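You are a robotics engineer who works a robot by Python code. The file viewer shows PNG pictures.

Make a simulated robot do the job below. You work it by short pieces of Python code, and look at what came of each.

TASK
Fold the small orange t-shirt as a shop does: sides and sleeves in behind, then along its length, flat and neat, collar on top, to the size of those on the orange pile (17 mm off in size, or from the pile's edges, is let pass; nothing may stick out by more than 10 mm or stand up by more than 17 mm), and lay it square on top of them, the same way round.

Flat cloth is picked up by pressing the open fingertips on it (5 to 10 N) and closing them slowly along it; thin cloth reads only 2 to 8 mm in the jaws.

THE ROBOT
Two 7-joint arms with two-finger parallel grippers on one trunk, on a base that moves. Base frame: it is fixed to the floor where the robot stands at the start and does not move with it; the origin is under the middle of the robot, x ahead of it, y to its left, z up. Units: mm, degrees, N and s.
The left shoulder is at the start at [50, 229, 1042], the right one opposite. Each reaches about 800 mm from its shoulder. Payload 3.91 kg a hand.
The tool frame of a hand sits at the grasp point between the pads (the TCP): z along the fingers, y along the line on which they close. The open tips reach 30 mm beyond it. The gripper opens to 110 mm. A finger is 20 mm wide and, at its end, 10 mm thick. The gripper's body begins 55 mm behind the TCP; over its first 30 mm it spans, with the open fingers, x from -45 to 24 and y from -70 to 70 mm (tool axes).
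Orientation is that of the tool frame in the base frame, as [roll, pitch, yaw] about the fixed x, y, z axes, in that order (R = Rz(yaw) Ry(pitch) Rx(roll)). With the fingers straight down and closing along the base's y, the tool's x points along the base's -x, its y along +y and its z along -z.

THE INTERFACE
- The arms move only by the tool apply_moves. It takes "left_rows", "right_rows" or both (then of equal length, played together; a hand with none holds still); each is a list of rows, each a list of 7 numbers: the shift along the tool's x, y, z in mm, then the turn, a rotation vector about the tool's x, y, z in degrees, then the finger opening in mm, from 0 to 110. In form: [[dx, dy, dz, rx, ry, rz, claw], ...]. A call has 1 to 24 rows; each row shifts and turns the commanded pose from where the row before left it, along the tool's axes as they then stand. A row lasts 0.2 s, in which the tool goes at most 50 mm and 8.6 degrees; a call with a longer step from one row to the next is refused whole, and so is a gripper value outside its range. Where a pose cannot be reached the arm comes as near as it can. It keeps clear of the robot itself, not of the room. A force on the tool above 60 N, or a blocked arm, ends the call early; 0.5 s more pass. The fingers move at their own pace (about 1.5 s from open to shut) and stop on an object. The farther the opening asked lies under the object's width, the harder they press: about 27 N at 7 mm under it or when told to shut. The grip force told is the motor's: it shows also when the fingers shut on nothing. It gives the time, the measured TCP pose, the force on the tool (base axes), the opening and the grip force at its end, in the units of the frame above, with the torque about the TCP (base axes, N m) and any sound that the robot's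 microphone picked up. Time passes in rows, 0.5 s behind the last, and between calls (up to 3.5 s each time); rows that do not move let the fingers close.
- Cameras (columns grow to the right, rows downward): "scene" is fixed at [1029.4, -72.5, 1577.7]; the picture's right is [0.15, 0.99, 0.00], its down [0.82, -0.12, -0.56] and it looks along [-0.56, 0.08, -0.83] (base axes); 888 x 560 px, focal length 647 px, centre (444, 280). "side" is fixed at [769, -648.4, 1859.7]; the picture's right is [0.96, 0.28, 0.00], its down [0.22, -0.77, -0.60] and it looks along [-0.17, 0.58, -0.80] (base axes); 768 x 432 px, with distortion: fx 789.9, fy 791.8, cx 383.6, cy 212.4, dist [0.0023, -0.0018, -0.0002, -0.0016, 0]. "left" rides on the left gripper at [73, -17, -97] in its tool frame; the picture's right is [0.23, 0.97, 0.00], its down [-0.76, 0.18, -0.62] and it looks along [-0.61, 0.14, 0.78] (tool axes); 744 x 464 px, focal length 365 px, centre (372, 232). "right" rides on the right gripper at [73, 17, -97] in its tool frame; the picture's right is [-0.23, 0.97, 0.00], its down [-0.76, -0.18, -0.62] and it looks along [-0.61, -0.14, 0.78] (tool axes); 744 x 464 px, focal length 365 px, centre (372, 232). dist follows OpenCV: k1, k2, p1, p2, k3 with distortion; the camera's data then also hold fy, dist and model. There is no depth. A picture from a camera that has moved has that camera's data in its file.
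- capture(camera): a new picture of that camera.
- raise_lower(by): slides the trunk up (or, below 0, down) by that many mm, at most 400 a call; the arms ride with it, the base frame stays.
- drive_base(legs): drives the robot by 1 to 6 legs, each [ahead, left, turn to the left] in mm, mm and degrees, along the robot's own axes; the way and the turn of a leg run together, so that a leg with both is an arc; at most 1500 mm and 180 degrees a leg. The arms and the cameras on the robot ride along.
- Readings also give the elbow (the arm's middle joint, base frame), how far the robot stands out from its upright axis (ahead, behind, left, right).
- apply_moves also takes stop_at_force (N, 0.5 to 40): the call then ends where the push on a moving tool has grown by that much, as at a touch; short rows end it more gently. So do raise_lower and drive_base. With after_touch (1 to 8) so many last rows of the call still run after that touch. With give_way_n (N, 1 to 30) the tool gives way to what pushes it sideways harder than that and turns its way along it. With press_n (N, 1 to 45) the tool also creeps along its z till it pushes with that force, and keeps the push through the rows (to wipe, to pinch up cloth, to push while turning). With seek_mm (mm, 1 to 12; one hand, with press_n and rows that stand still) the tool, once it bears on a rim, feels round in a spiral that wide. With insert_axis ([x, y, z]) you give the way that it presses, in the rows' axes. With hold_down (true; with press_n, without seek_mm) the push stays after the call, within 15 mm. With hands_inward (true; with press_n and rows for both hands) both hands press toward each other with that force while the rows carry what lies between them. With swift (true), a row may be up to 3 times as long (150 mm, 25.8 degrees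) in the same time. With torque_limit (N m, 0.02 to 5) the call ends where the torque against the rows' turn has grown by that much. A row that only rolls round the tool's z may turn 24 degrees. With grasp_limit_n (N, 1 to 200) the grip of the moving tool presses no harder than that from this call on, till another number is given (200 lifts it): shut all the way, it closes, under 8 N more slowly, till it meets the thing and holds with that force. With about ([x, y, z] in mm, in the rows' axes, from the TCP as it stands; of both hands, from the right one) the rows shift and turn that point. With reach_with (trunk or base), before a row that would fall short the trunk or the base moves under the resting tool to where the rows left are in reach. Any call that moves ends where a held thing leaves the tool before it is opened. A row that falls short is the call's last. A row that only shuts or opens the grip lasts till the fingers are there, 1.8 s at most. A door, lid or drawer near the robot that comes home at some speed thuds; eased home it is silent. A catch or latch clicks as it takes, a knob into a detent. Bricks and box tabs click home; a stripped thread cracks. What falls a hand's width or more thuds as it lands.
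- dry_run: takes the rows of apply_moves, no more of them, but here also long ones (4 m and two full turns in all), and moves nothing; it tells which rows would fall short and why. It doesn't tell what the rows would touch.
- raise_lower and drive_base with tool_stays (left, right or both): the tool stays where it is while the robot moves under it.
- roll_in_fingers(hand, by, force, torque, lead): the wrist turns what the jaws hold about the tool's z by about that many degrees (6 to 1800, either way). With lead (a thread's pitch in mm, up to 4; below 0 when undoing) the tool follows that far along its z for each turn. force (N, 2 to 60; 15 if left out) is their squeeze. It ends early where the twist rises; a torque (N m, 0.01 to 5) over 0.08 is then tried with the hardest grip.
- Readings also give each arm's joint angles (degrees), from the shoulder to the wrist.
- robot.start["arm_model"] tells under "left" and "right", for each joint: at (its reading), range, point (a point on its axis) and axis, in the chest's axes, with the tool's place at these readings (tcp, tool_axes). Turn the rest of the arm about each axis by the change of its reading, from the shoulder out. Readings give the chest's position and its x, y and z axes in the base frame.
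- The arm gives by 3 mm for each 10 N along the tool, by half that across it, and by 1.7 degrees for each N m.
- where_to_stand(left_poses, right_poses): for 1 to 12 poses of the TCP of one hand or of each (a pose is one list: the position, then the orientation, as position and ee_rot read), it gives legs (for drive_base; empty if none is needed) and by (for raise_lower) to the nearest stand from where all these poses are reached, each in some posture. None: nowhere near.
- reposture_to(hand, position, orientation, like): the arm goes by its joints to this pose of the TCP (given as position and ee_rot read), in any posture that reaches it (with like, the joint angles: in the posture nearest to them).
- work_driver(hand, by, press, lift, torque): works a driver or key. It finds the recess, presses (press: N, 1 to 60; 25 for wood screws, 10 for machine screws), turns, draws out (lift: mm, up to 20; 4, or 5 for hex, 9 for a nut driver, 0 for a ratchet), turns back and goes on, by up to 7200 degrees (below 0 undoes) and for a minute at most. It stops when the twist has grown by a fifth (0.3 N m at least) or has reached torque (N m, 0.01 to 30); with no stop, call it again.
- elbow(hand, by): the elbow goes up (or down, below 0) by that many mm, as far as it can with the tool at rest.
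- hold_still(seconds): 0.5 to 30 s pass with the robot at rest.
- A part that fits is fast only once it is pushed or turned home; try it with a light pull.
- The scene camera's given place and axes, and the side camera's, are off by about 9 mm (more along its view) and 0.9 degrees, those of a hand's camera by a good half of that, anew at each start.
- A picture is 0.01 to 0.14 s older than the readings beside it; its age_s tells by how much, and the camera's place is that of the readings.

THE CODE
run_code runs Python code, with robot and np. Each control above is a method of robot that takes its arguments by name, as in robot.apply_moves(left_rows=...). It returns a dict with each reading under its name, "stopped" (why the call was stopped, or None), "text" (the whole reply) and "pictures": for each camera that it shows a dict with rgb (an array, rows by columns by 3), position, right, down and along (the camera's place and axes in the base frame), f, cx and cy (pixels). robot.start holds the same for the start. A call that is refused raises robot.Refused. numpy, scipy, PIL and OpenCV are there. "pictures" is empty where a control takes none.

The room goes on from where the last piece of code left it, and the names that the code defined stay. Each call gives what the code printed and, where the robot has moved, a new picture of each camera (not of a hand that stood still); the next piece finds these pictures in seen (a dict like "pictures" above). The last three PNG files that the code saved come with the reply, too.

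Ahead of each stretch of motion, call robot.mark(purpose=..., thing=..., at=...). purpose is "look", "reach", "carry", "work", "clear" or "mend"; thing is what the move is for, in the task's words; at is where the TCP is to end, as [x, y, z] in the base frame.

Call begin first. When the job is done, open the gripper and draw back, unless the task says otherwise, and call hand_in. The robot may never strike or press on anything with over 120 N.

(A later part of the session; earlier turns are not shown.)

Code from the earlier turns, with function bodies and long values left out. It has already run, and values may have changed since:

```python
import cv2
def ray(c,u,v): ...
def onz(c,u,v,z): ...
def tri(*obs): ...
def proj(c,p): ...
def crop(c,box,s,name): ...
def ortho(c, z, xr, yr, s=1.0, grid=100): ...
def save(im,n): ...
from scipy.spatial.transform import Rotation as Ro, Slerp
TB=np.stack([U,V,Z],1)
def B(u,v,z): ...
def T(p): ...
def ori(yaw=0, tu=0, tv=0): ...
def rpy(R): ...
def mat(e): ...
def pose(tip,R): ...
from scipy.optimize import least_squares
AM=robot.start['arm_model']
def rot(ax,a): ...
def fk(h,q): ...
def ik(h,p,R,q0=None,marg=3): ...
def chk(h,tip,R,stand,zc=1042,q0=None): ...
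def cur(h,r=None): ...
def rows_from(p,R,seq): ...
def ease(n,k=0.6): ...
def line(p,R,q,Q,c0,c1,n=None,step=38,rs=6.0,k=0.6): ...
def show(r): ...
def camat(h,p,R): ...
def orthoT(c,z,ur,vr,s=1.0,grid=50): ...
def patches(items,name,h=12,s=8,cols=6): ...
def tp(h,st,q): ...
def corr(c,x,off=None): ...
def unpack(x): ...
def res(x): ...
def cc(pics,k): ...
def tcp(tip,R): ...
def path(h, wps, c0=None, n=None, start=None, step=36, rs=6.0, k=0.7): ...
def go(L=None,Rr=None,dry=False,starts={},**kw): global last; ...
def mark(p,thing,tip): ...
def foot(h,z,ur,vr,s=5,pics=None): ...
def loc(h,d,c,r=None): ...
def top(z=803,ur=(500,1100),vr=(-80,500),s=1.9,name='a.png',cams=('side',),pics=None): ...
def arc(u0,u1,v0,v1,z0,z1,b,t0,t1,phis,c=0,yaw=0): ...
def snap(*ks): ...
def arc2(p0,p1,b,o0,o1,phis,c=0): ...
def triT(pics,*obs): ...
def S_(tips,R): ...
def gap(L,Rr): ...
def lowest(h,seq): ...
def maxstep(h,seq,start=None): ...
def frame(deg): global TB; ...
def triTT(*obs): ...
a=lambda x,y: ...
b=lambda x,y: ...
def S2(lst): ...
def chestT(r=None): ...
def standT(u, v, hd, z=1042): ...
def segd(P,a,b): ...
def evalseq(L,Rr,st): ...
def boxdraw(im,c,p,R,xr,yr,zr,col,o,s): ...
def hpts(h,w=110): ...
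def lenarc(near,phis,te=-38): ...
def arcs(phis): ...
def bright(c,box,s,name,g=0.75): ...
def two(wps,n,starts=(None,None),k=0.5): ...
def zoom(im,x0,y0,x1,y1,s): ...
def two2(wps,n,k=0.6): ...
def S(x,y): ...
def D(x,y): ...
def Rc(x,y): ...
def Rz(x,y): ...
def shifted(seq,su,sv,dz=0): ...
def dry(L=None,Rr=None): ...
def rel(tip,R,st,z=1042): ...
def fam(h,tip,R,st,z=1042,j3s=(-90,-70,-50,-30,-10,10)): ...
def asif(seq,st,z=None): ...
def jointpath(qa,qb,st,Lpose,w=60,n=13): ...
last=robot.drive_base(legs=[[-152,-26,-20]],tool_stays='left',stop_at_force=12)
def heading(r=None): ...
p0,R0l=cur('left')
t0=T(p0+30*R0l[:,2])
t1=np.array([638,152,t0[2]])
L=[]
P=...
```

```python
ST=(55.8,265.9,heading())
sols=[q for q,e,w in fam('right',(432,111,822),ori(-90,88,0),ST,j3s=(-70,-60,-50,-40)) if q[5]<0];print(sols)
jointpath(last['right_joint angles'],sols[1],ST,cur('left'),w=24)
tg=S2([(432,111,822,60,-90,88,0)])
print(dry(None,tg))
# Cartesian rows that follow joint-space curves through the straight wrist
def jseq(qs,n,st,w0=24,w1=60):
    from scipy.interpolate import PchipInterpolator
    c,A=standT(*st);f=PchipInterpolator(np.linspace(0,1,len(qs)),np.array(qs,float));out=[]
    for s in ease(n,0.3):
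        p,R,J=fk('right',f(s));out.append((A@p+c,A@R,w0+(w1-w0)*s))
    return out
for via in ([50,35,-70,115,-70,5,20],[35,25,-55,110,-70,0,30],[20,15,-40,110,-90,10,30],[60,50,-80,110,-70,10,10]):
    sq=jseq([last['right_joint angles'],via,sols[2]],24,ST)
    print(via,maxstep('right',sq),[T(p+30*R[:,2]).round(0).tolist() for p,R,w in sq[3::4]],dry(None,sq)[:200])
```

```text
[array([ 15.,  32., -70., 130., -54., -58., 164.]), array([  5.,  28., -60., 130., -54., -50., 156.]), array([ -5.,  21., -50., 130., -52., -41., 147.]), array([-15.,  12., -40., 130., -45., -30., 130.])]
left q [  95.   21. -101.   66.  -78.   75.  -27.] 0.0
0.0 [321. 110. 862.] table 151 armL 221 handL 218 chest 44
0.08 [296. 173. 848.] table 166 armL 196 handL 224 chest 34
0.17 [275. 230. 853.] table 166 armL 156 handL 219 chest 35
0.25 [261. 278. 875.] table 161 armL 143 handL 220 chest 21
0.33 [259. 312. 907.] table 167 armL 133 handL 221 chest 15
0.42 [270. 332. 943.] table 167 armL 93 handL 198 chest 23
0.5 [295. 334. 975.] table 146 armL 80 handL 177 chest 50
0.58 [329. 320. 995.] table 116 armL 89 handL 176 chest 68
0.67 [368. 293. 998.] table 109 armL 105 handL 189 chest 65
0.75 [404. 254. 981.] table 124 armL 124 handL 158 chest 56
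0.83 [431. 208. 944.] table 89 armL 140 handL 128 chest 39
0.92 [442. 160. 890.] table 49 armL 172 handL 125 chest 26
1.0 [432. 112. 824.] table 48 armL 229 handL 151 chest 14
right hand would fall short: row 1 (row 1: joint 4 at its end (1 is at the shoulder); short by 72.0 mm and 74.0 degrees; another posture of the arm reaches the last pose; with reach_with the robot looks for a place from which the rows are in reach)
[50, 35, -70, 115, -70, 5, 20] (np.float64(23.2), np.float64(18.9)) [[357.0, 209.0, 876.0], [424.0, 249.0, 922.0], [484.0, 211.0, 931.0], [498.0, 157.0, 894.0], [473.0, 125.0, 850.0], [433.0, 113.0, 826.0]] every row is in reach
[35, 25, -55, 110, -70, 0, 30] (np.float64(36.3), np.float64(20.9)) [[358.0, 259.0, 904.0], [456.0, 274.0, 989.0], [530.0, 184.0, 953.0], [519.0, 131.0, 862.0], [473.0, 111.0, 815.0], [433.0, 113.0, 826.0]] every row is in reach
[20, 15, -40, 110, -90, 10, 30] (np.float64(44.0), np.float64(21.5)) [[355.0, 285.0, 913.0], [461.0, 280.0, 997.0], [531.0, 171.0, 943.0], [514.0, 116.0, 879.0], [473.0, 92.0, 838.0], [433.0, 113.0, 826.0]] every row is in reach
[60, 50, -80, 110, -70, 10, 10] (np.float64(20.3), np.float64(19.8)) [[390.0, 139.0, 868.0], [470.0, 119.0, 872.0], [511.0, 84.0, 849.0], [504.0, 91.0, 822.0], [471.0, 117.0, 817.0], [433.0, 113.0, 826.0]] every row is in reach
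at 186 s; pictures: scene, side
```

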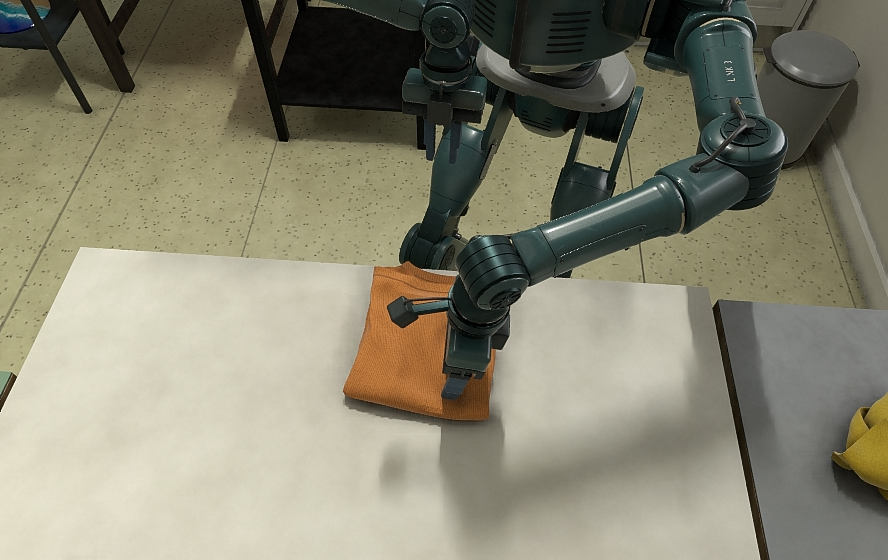

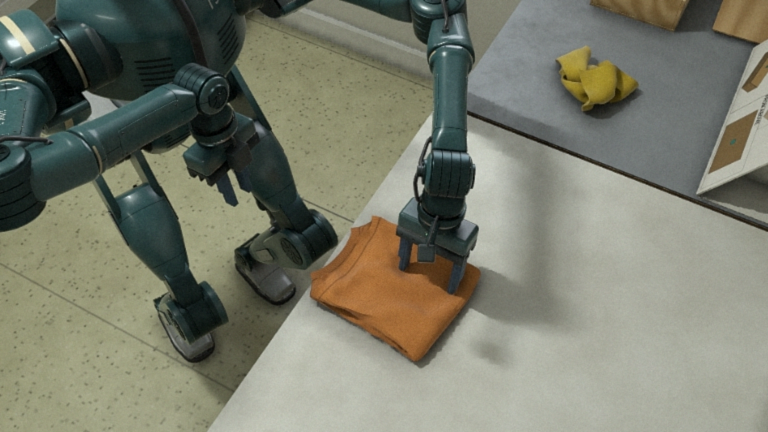

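```python
from scipy.optimize import minimize
qa=np.array(last['right_joint angles']);qb=sols[2]
cS,AS=standT(*ST);HP=hpts('right',40);HP=HP[HP[:,2]>-170]
lo,hi=np.array(AM['right']['range']).T
def curve(x,n=17):
    s=np.linspace(0,1,n)[:,None];return qa*(1-s)+qb*s+4*s*(1-s)*x[:7]+10*s*(1-s)*(1-2*s)*x[7:]
def stats(Q):
    tips=[];dt=[];ch=[];Rs=[]
    for q in Q:
        p,R,J=fk('right',q);H=HP@R.T+p;Ht=(H@AS.T+cS)@TB
        tips.append(p+30*R[:,2]);Rs.append(R)
        dt.append(np.sqrt(np.maximum(470-Ht[:,0],0)**2+np.maximum(Ht[:,2]-835,0)**2).min())
        ch.append((np.sqrt((H[:,0]/135)**2+(H[:,1]/190)**2).min()-1)*135)
    ang=[np.degrees(np.linalg.norm(Ro.from_matrix(a.T@b).as_rotvec())) for a,b in zip(Rs,Rs[1:])]
    return np.array(tips),np.array(dt),np.array(ch),np.array(ang)
def res(x):
    Q=curve(x);t,dt,ch,ang=stats(Q)
    return np.r_[np.diff(t,axis=0).ravel()*0.5,np.diff(Q,axis=0).ravel()*0.6,ang*0.6,np.maximum(38-dt,0)*2,np.maximum(40-ch,0)*2,np.maximum(Q-hi+10,0).ravel()*3,np.maximum(lo+10-Q,0).ravel()*3]
r=least_squares(res,np.zeros(14),diff_step=None,x_scale=10,max_nfev=40);xo=r.x
Q=curve(xo);t,dt,ch,ang=stats(Q)
for q,a,b,c_ in list(zip(Q,t,dt,ch))[::2]: print(q.round(0),T(AS@a+cS).round(0),round(b),round(c_))
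print(ang.sum())
```

```text
[ 111.   27. -100.  133.  -84.   77.  -90.] [321. 110. 862.] 139 44
[ 97.  38. -92. 124. -75.  72. -63.] [335. 118. 859.] 108 114
[ 81.  47. -84. 121. -66.  62. -34.] [346. 126. 854.] 82 147
[ 64.  54. -76. 120. -60.  49.  -4.] [360. 130. 849.] 65 159
[ 47.  57. -69. 122. -55.  32.  27.] [377. 131. 843.] 46 176
[ 31.  56. -62. 125. -52.  14.  57.] [393. 131. 838.] 56 146
[ 16.  50. -57. 128. -50.  -5.  88.] [409. 128. 836.] 42 118
[  4.  39. -52. 130. -50. -23. 118.] [422. 119. 832.] 38 82
[ -5.  21. -50. 130. -52. -41. 147.] [433. 113. 826.] 38 69
398.28936867763696
at 186 s; pictures: none, as the robot has not moved
```

```python
def curve_at(x,s): return qa*(1-s)+qb*s+4*s*(1-s)*x[:7]+10*s*(1-s)*(1-2*s)*x[7:]
def world(q): p,R,J=fk('right',q);return AS@p+cS,AS@R
pa,Ra=cur('right');pa_m,Ra_m=world(qa);pb,Rb,_=S2([(436,111,822,60,-90,88,0)])[0];pb_m,Rb_m=world(qb)
ea=Ro.from_matrix(Ra@Ra_m.T).as_rotvec();eb=Ro.from_matrix(Rb@Rb_m.T).as_rotvec()
Rr=[]
for s in ease(24,0.35):
    p,R=world(curve_at(xo,s));Rr.append((p+(1-s)*(pa-pa_m)+s*(pb-pb_m),Ro.from_rotvec((1-s)*ea+s*eb).as_matrix()@R,24+36*s))
print(maxstep('right',Rr),np.degrees(ea).round(1),np.degrees(eb).round(1))
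mark('reach','small orange t-shirt: its collar end at the table edge',(436,111,792))
if go(None,Rr,swift=True):
    P=snap('scene','side','left','right')
```

```text
(np.float64(6.6), np.float64(19.3)) [-0.1  0.1 -0. ] [-0.9  0.6 -0. ]
t 193.4 stopped None
left tip [638.2 151.6 813.4] z [-0.01 -0.16 -0.99] y [-1.    0.01  0.01] F [0.6 0.1 3.1] w 74.3 g 0.1 q [94.6, 21.4, -100.9, 66.0, -77.8, 75.1, -27.2]
right tip [436.5 111.4 822. ] z [ 1.    0.   -0.04] y [ 0.04 -0.    1.  ] F [ 0.4  0.1 -0.1] w 61.2 g 0.1 q [-6.0, 19.7, -48.3, 129.0, -51.0, -39.2, 144.5]
chest [  55.8  265.9 1042.6]
  > right joints allow a turn about the tool's z of: [0.0, -360.0]
at 193 s; pictures: scene, right, side
```

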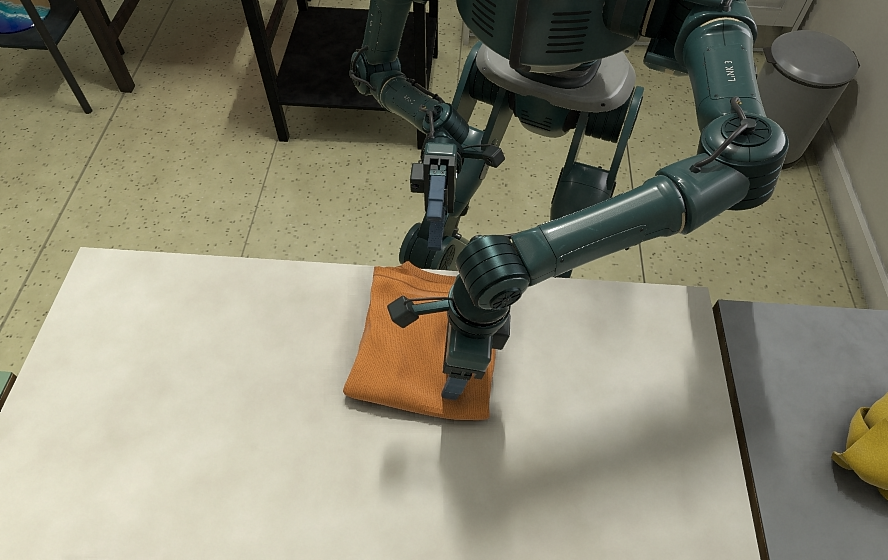

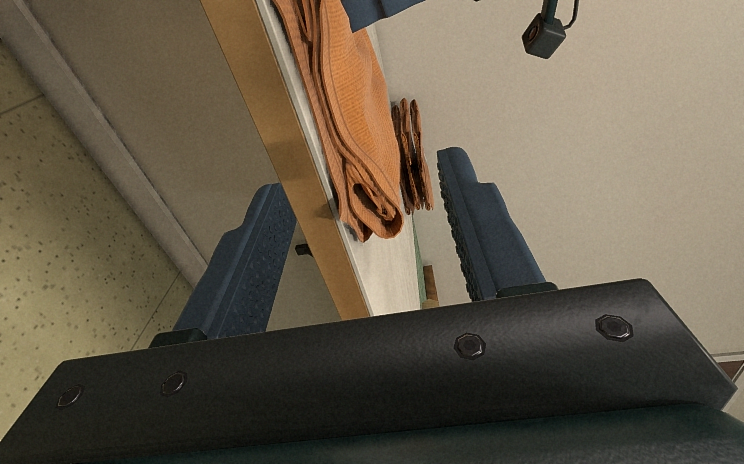

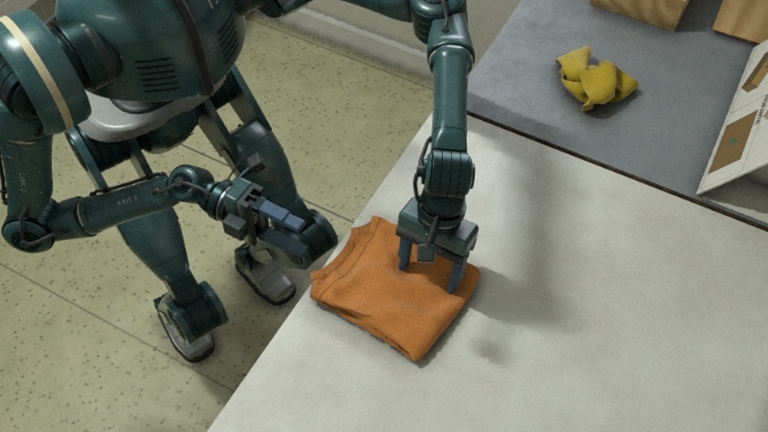

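```python
P20=P
im=zoom(P['right']['rgb'],240,0,480,300,4.5);save(np.rot90(im,1).copy(),'a.png')
c=cc(P,'right');o=P['right']['rgb'].copy()
for z,col in((800,(255,0,0)),(770,(0,255,0))):
  for v in np.arange(-300,190,10):
    x,y=proj(c,B(481,v,z))[:2];cv2.circle(o,(int(round(x)),int(round(y))),1,col,-1)
save(zoom(o,160,0,560,320,3),'b.png');print(T(c['position']))
```

```text
Traceback (most recent call last):
  File "code103", line 6, in <module>
    x,y=proj(c,B(481,v,z))[:2];cv2.circle(o,(int(round(x)),int(round(y))),1,col,-1)
    ^^^
ValueError: not enough values to unpack (expected 2, got 1)
at 193 s; pictures: a.png
```

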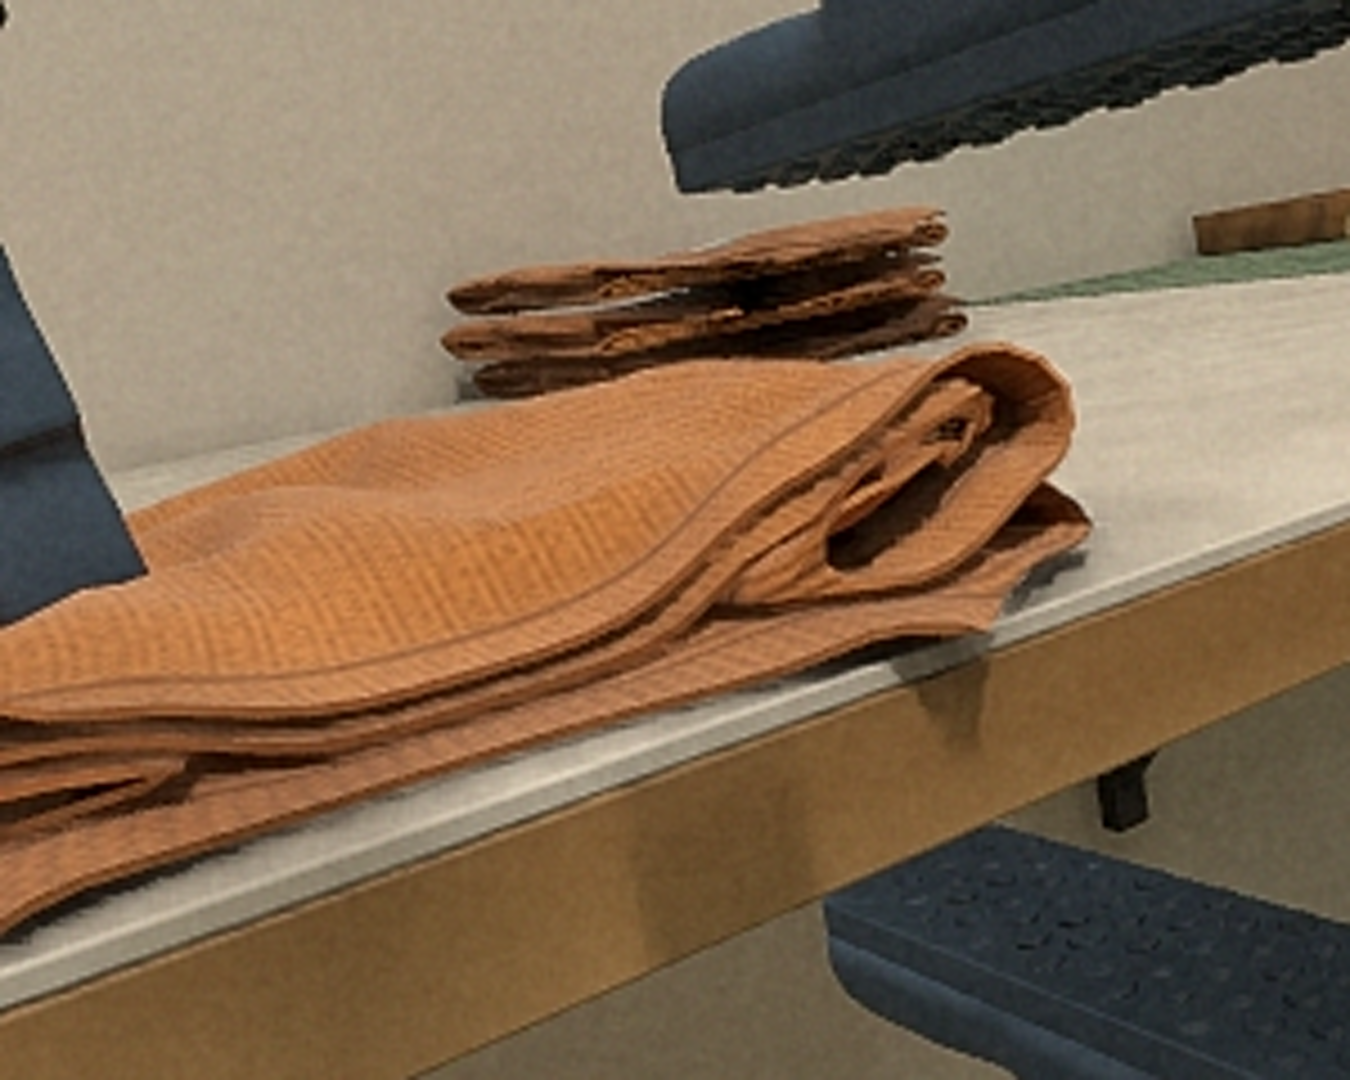

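```python
c=cc(P,'right');o=zoom(P['right']['rgb'],160,0,560,320,3).copy()
for z,col in((800,(255,0,0)),(770,(0,255,0))):
  for v in np.arange(-300,190,10):
    x,y=np.ravel(proj(c,B(481,v,z)))[:2];cv2.circle(o,(int(round((x+.5-160)*3)),int(round((y+.5)*3))),2,col,-1)
p,R=cur('right')
for sg in(1,-1):
  for a in(10,-10):
    x,y=np.ravel(proj(c,p+R@np.array([a,sg*30.6,30])))[:2];cv2.circle(o,(int(round((x+.5-160)*3)),int(round((y+.5)*3))),3,(255,255,0),-1)
save(o,'b.png');print(T(c['position']))
for k,pts in(('scene',[(200,254.5),(300,261),(620,281)]),('side',[(220,420),(280,322),(410,140)])):
    pass
save(np.hstack([orthoT(cc(P,k),800,(440,540),(-60,260),2.8,grid=10) for k in ('scene','side')]),'a.png')
```

```text
[311.33 183.23 847.08]
at 193 s; pictures: b.png, a.png
```

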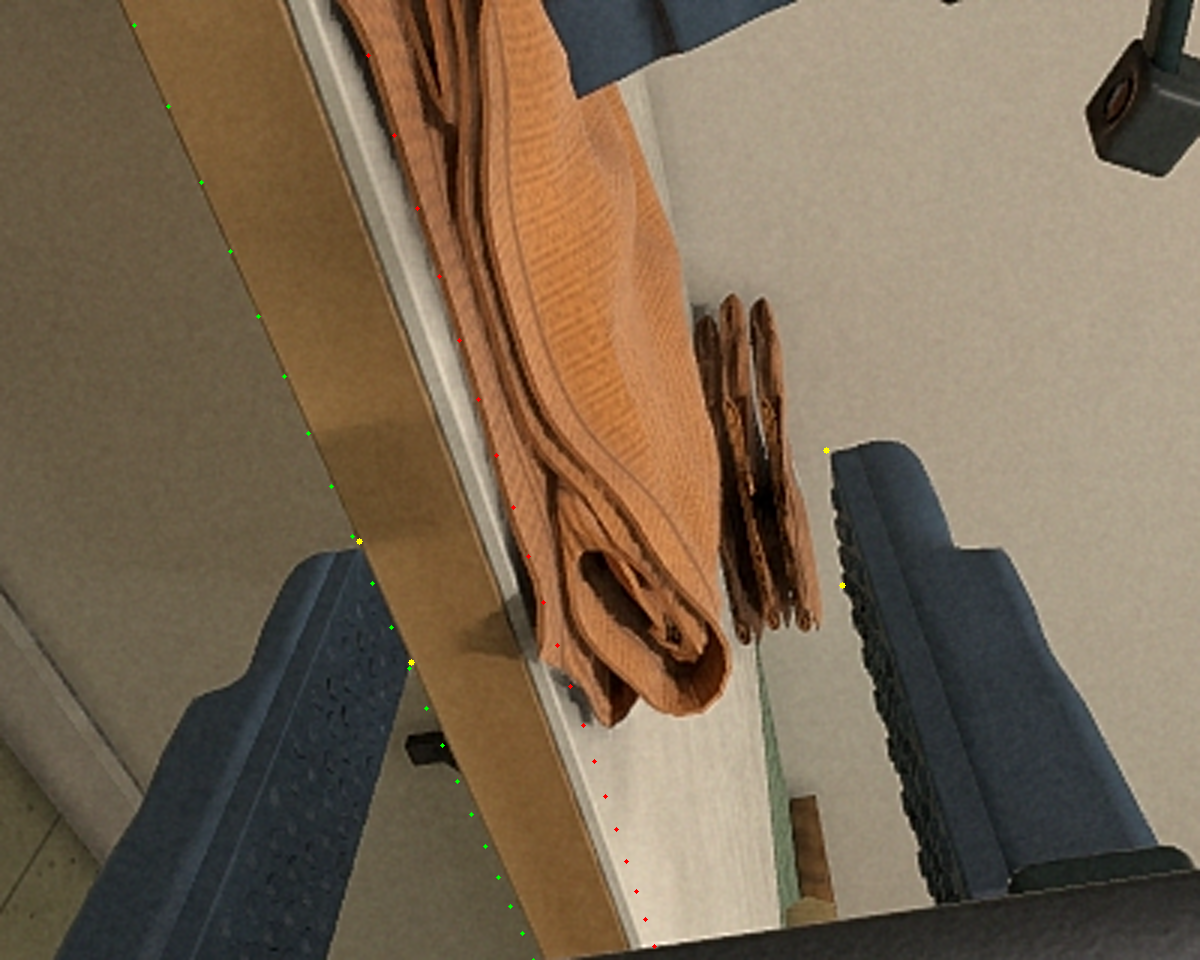

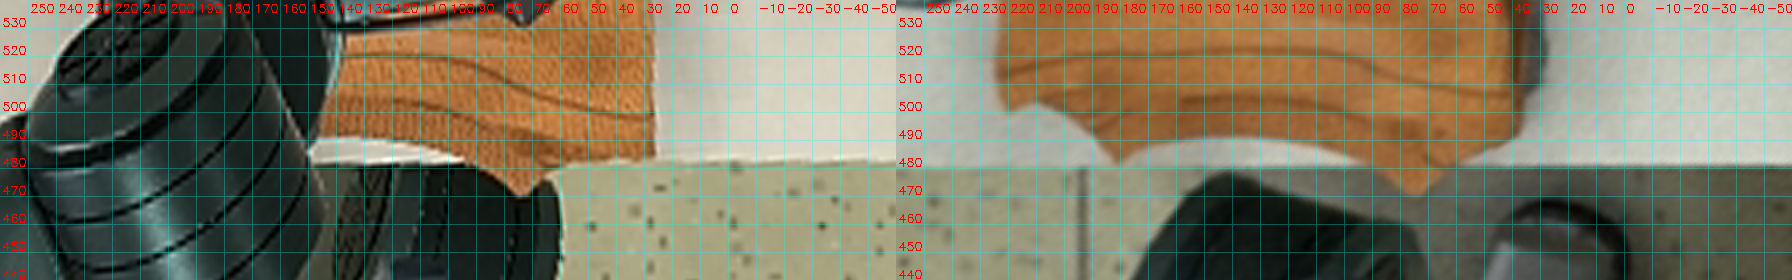

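```python
def overlay(P,k,h,box,s=8):
    c=cc(P,k);o=zoom(P[k]['rgb'],*box,s).copy();p,R=cur(h);w=last[h+'_gripper_width']/2
    for sg in(1,-1):
        q=np.array([p+R@np.array([a,sg*b,30]) for a,b in[(10,w),(-10,w),(-10,w+10),(10,w+10)]])
        xy=(proj(c,q)+.5-np.array(box[:2]))*s
        cv2.polylines(o,[xy.round().astype(np.int32)],True,(255,255,0),1)
    return o
a=overlay(P,'scene','right',(400,160,480,270));b=overlay(P,'side','right',(230,175,330,285))
save(np.hstack([a,b]),'a.png')
```

```text
at 193 s; pictures: a.png
```

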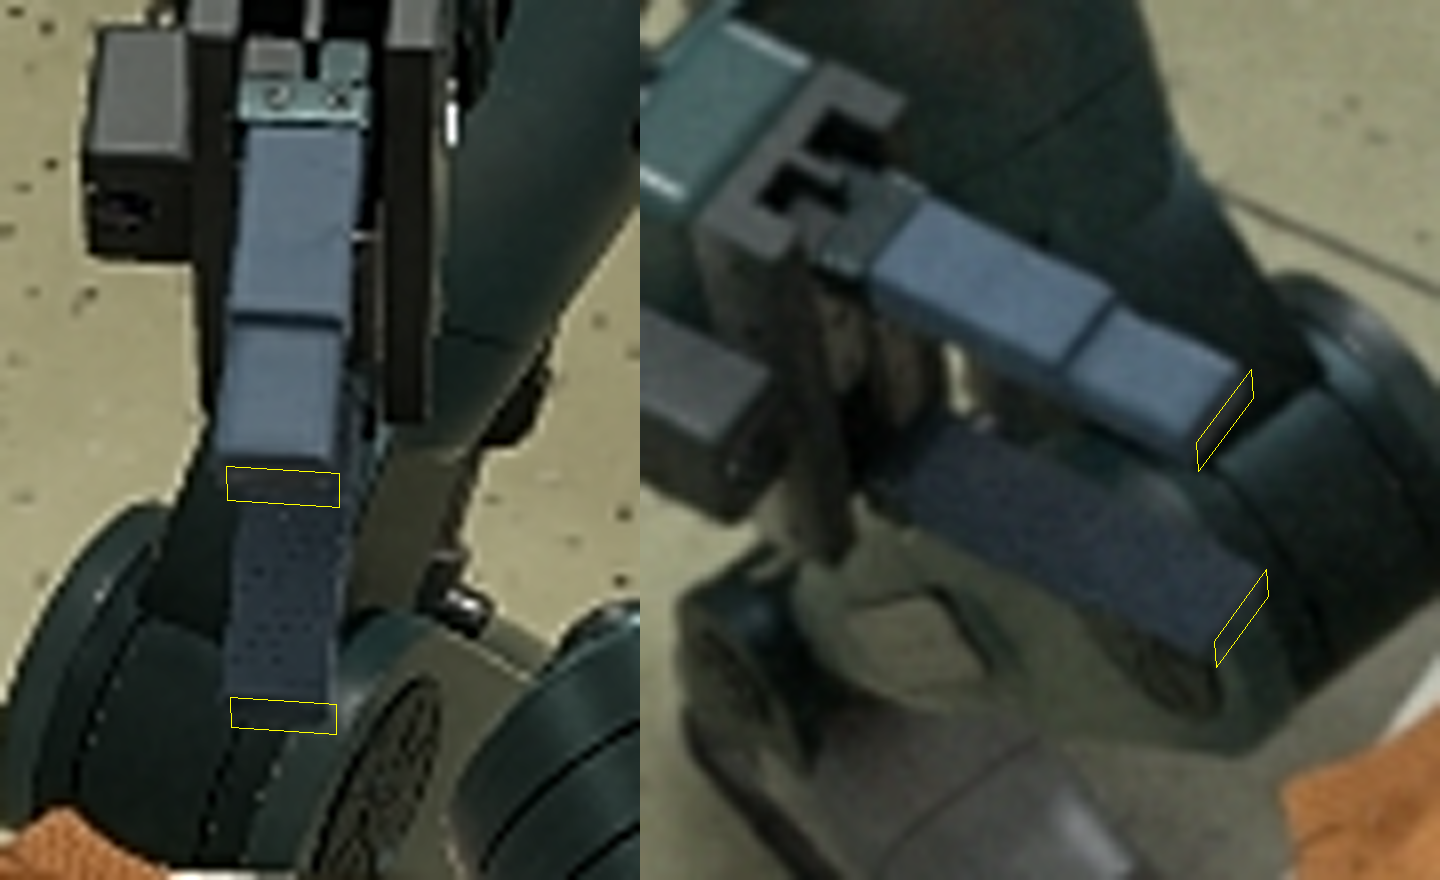

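```python
Rr=path('right',[((473,111,815),ori(-90,89,0),60)],n=4,c0=60)
mark('reach','small orange t-shirt: its collar end at the table edge',(443,111,785))
def slide(t1,dyaw,n):
    p0,Q0=cur('left');t0=T(p0+30*Q0[:,2]);t1=np.array([*t1,t0[2]]);L=[]
    for s in ease(n,0.6):
        Q=Ro.from_euler('z',dyaw*s,degrees=True).as_matrix()@Q0;L.append((tcp(t0+(t1-t0)*s,Q),Q,76))
    return L
if go(None,Rr):
    mark('carry','small orange t-shirt: slide its collar end into the right hand',(555,151,813))
    go(slide((588,151),3.5,8),None,press_n=3.5,hold_down=True)
    P=snap('scene','side','left','right')
    save(np.rot90(zoom(P['right']['rgb'],180,0,540,340,3.5),1).copy(),'b.png')
    save(np.hstack([orthoT(cc(P,k),806,(370,750),(-60,300),2.4) for k in ('scene','side')]),'a.png')
```

```text
t 194.7 stopped None
left tip [638.1 151.6 813.4] z [-0.01 -0.16 -0.99] y [-1.    0.01  0.01] F [0.7 0.1 2.9] w 74.3 g 0.0 q [94.6, 21.4, -100.8, 66.0, -77.8, 75.2, -27.2]
right tip [472.6 110.6 815.5] z [ 1.    0.   -0.02] y [ 0.02 -0.    1.  ] F [ 0.6 -0.4  0.2] w 61.2 g 0.1 q [-1.1, 16.6, -47.2, 122.2, -50.1, -36.8, 146.0]
chest [  55.7  265.8 1042. ]
  > right joints allow a turn about the tool's z of: [20.0, -360.0]
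t 196.7 stopped None
left tip [589.3 150.5 813.3] z [ 0.01 -0.16 -0.99] y [-1.   -0.05 -0.  ] F [ 1.3 -0.   3.5] w 74.3 g 0.0 q [96.4, 25.2, -102.0, 81.0, -80.7, 72.7, -12.4]
right tip [472.8 110.5 815.4] z [ 1.    0.   -0.02] y [ 0.02 -0.    1.  ] F [ 0.6 -0.5  0.2] w 61.2 g 0.1 q [-1.0, 16.6, -47.2, 122.2, -50.0, -36.8, 145.9]
chest [  55.8  265.8 1042. ]
  > left joints allow a turn about the tool's z of: [160.0, -200.0]
at 197 s; pictures: scene, right, left, side, b.png, a.png
```

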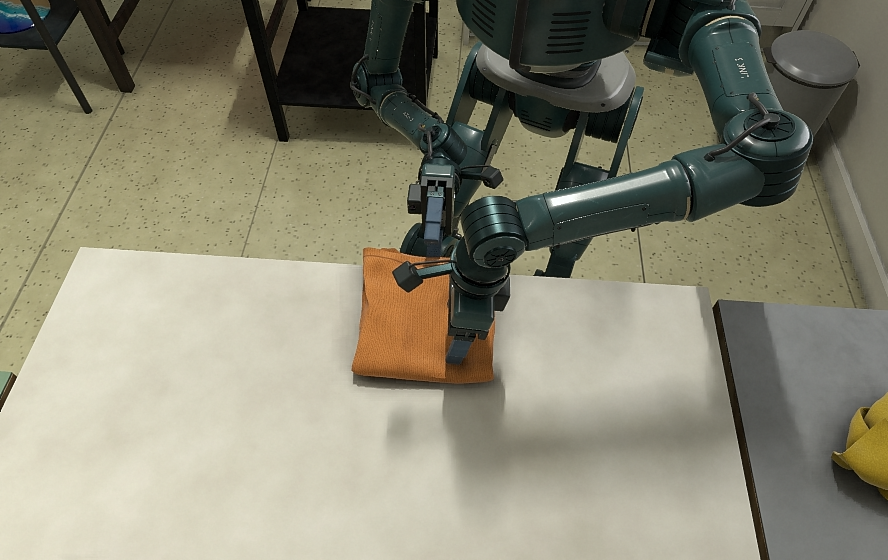

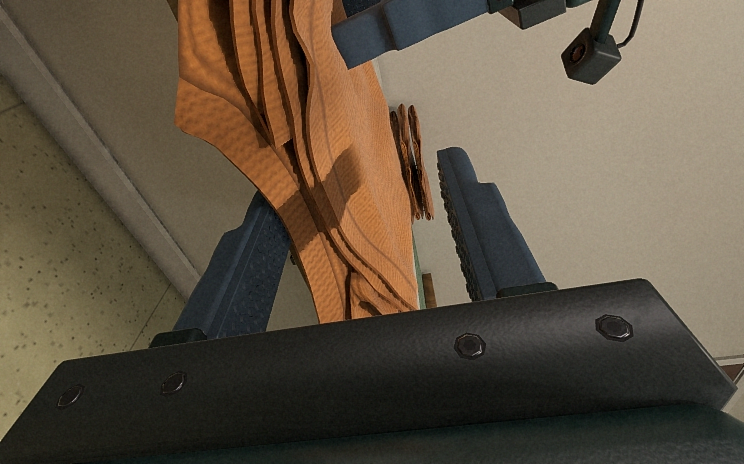

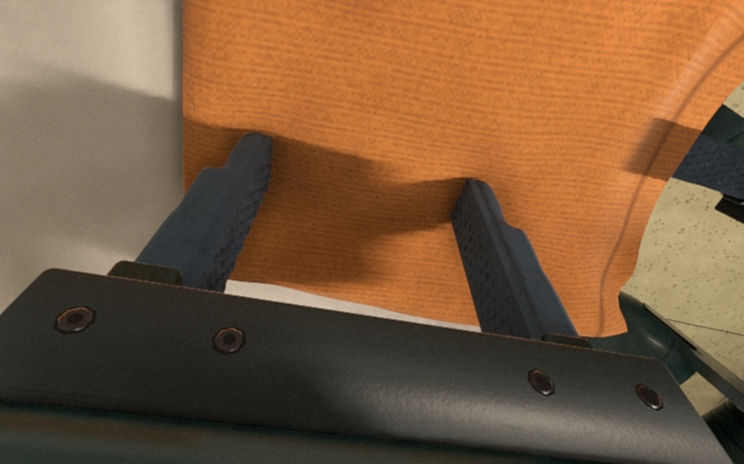

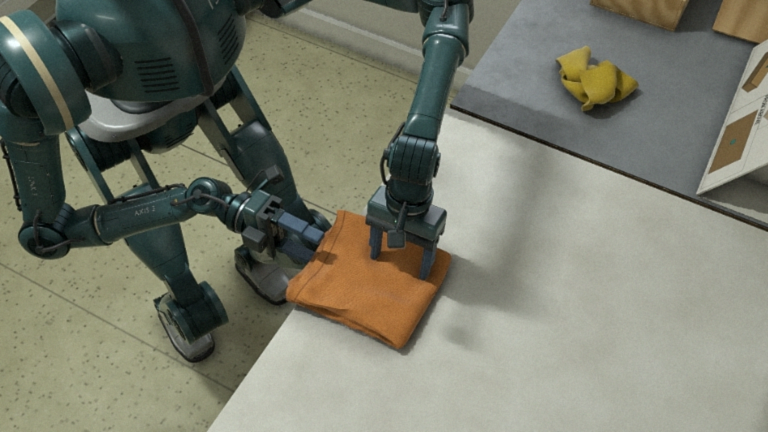

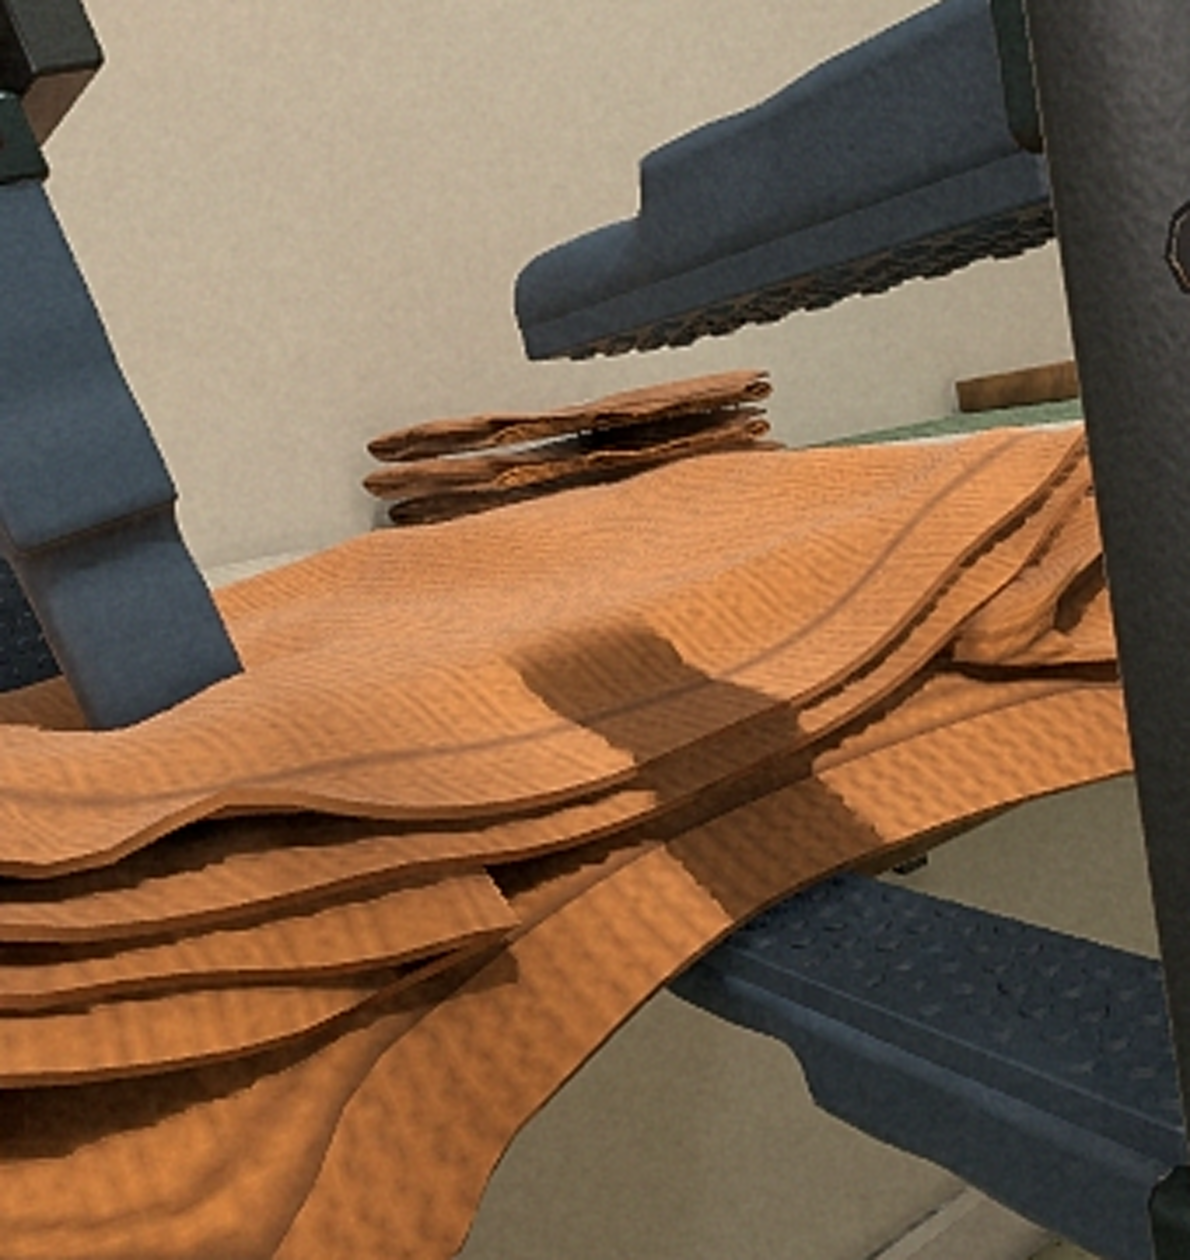

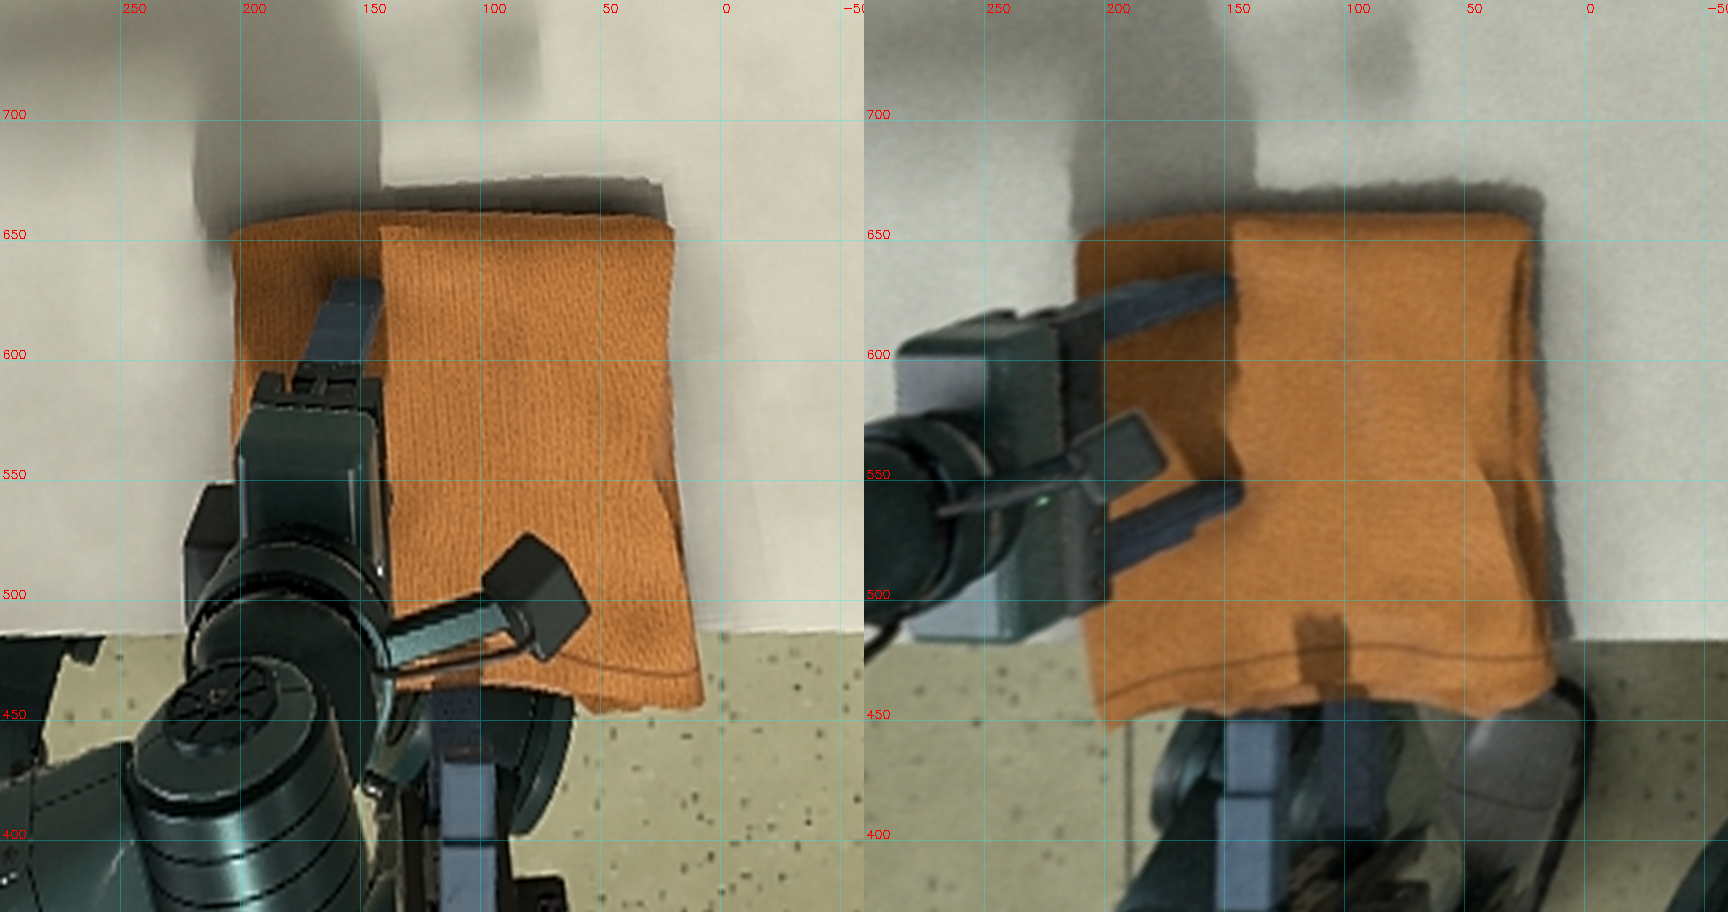

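```python
Rr=path('right',[((471.5,110,823),ori(-90,93,0),60)],n=3,c0=60)
mark('reach','small orange t-shirt: bear its collar end on the lower finger',(441,110,793))
if go(None,Rr):
    mark('carry','small orange t-shirt: slide its collar end into the right hand',(553,151,813))
    go(slide((553,151),-2.5,8),None,press_n=3.5,hold_down=True)
    P=snap('scene','side','left','right')
    save(np.rot90(zoom(P['right']['rgb'],180,0,540,340,3.5),1).copy(),'b.png')
    save(np.hstack([orthoT(cc(P,k),806,(370,750),(-60,300),2.4) for k in ('scene','side')]),'a.png')
```

```text
t 197.6 stopped None
left tip [589.4 150.5 813.4] z [ 0.01 -0.16 -0.99] y [-1.   -0.05 -0.  ] F [ 1.4 -0.1  3.4] w 74.3 g 0.1 q [96.4, 25.2, -102.0, 81.0, -80.7, 72.7, -12.4]
right tip [471.4 110.7 823. ] z [1.   0.   0.05] y [-0.05  0.    1.  ] F [ 0.5 -0.2 -0.3] w 61.2 g 0.1 q [-3.1, 15.4, -45.7, 121.5, -56.4, -32.4, 149.8]
chest [  55.8  265.9 1042. ]
  > right joints allow a turn about the tool's z of: [10.0, -360.0]
t 199.6 stopped None
left tip [552.7 151.3 813.4] z [ 0.   -0.16 -0.99] y [-1.   -0.01 -0.  ] F [ 1.4 -1.   3.5] w 74.3 g 0.1 q [97.2, 27.0, -102.1, 89.7, -82.2, 71.9, -7.6]
right tip [471.4 110.8 822.9] z [1.   0.   0.04] y [-0.04  0.    1.  ] F [ 0.5 -0.1 -0.4] w 61.2 g 0.5 q [-3.1, 15.4, -45.7, 121.5, -56.4, -32.4, 149.8]
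chest [  55.8  265.8 1042. ]
  > left joints allow a turn about the tool's z of: [160.0, -180.0]
at 200 s; pictures: scene, right, left, side, b.png, a.png
```

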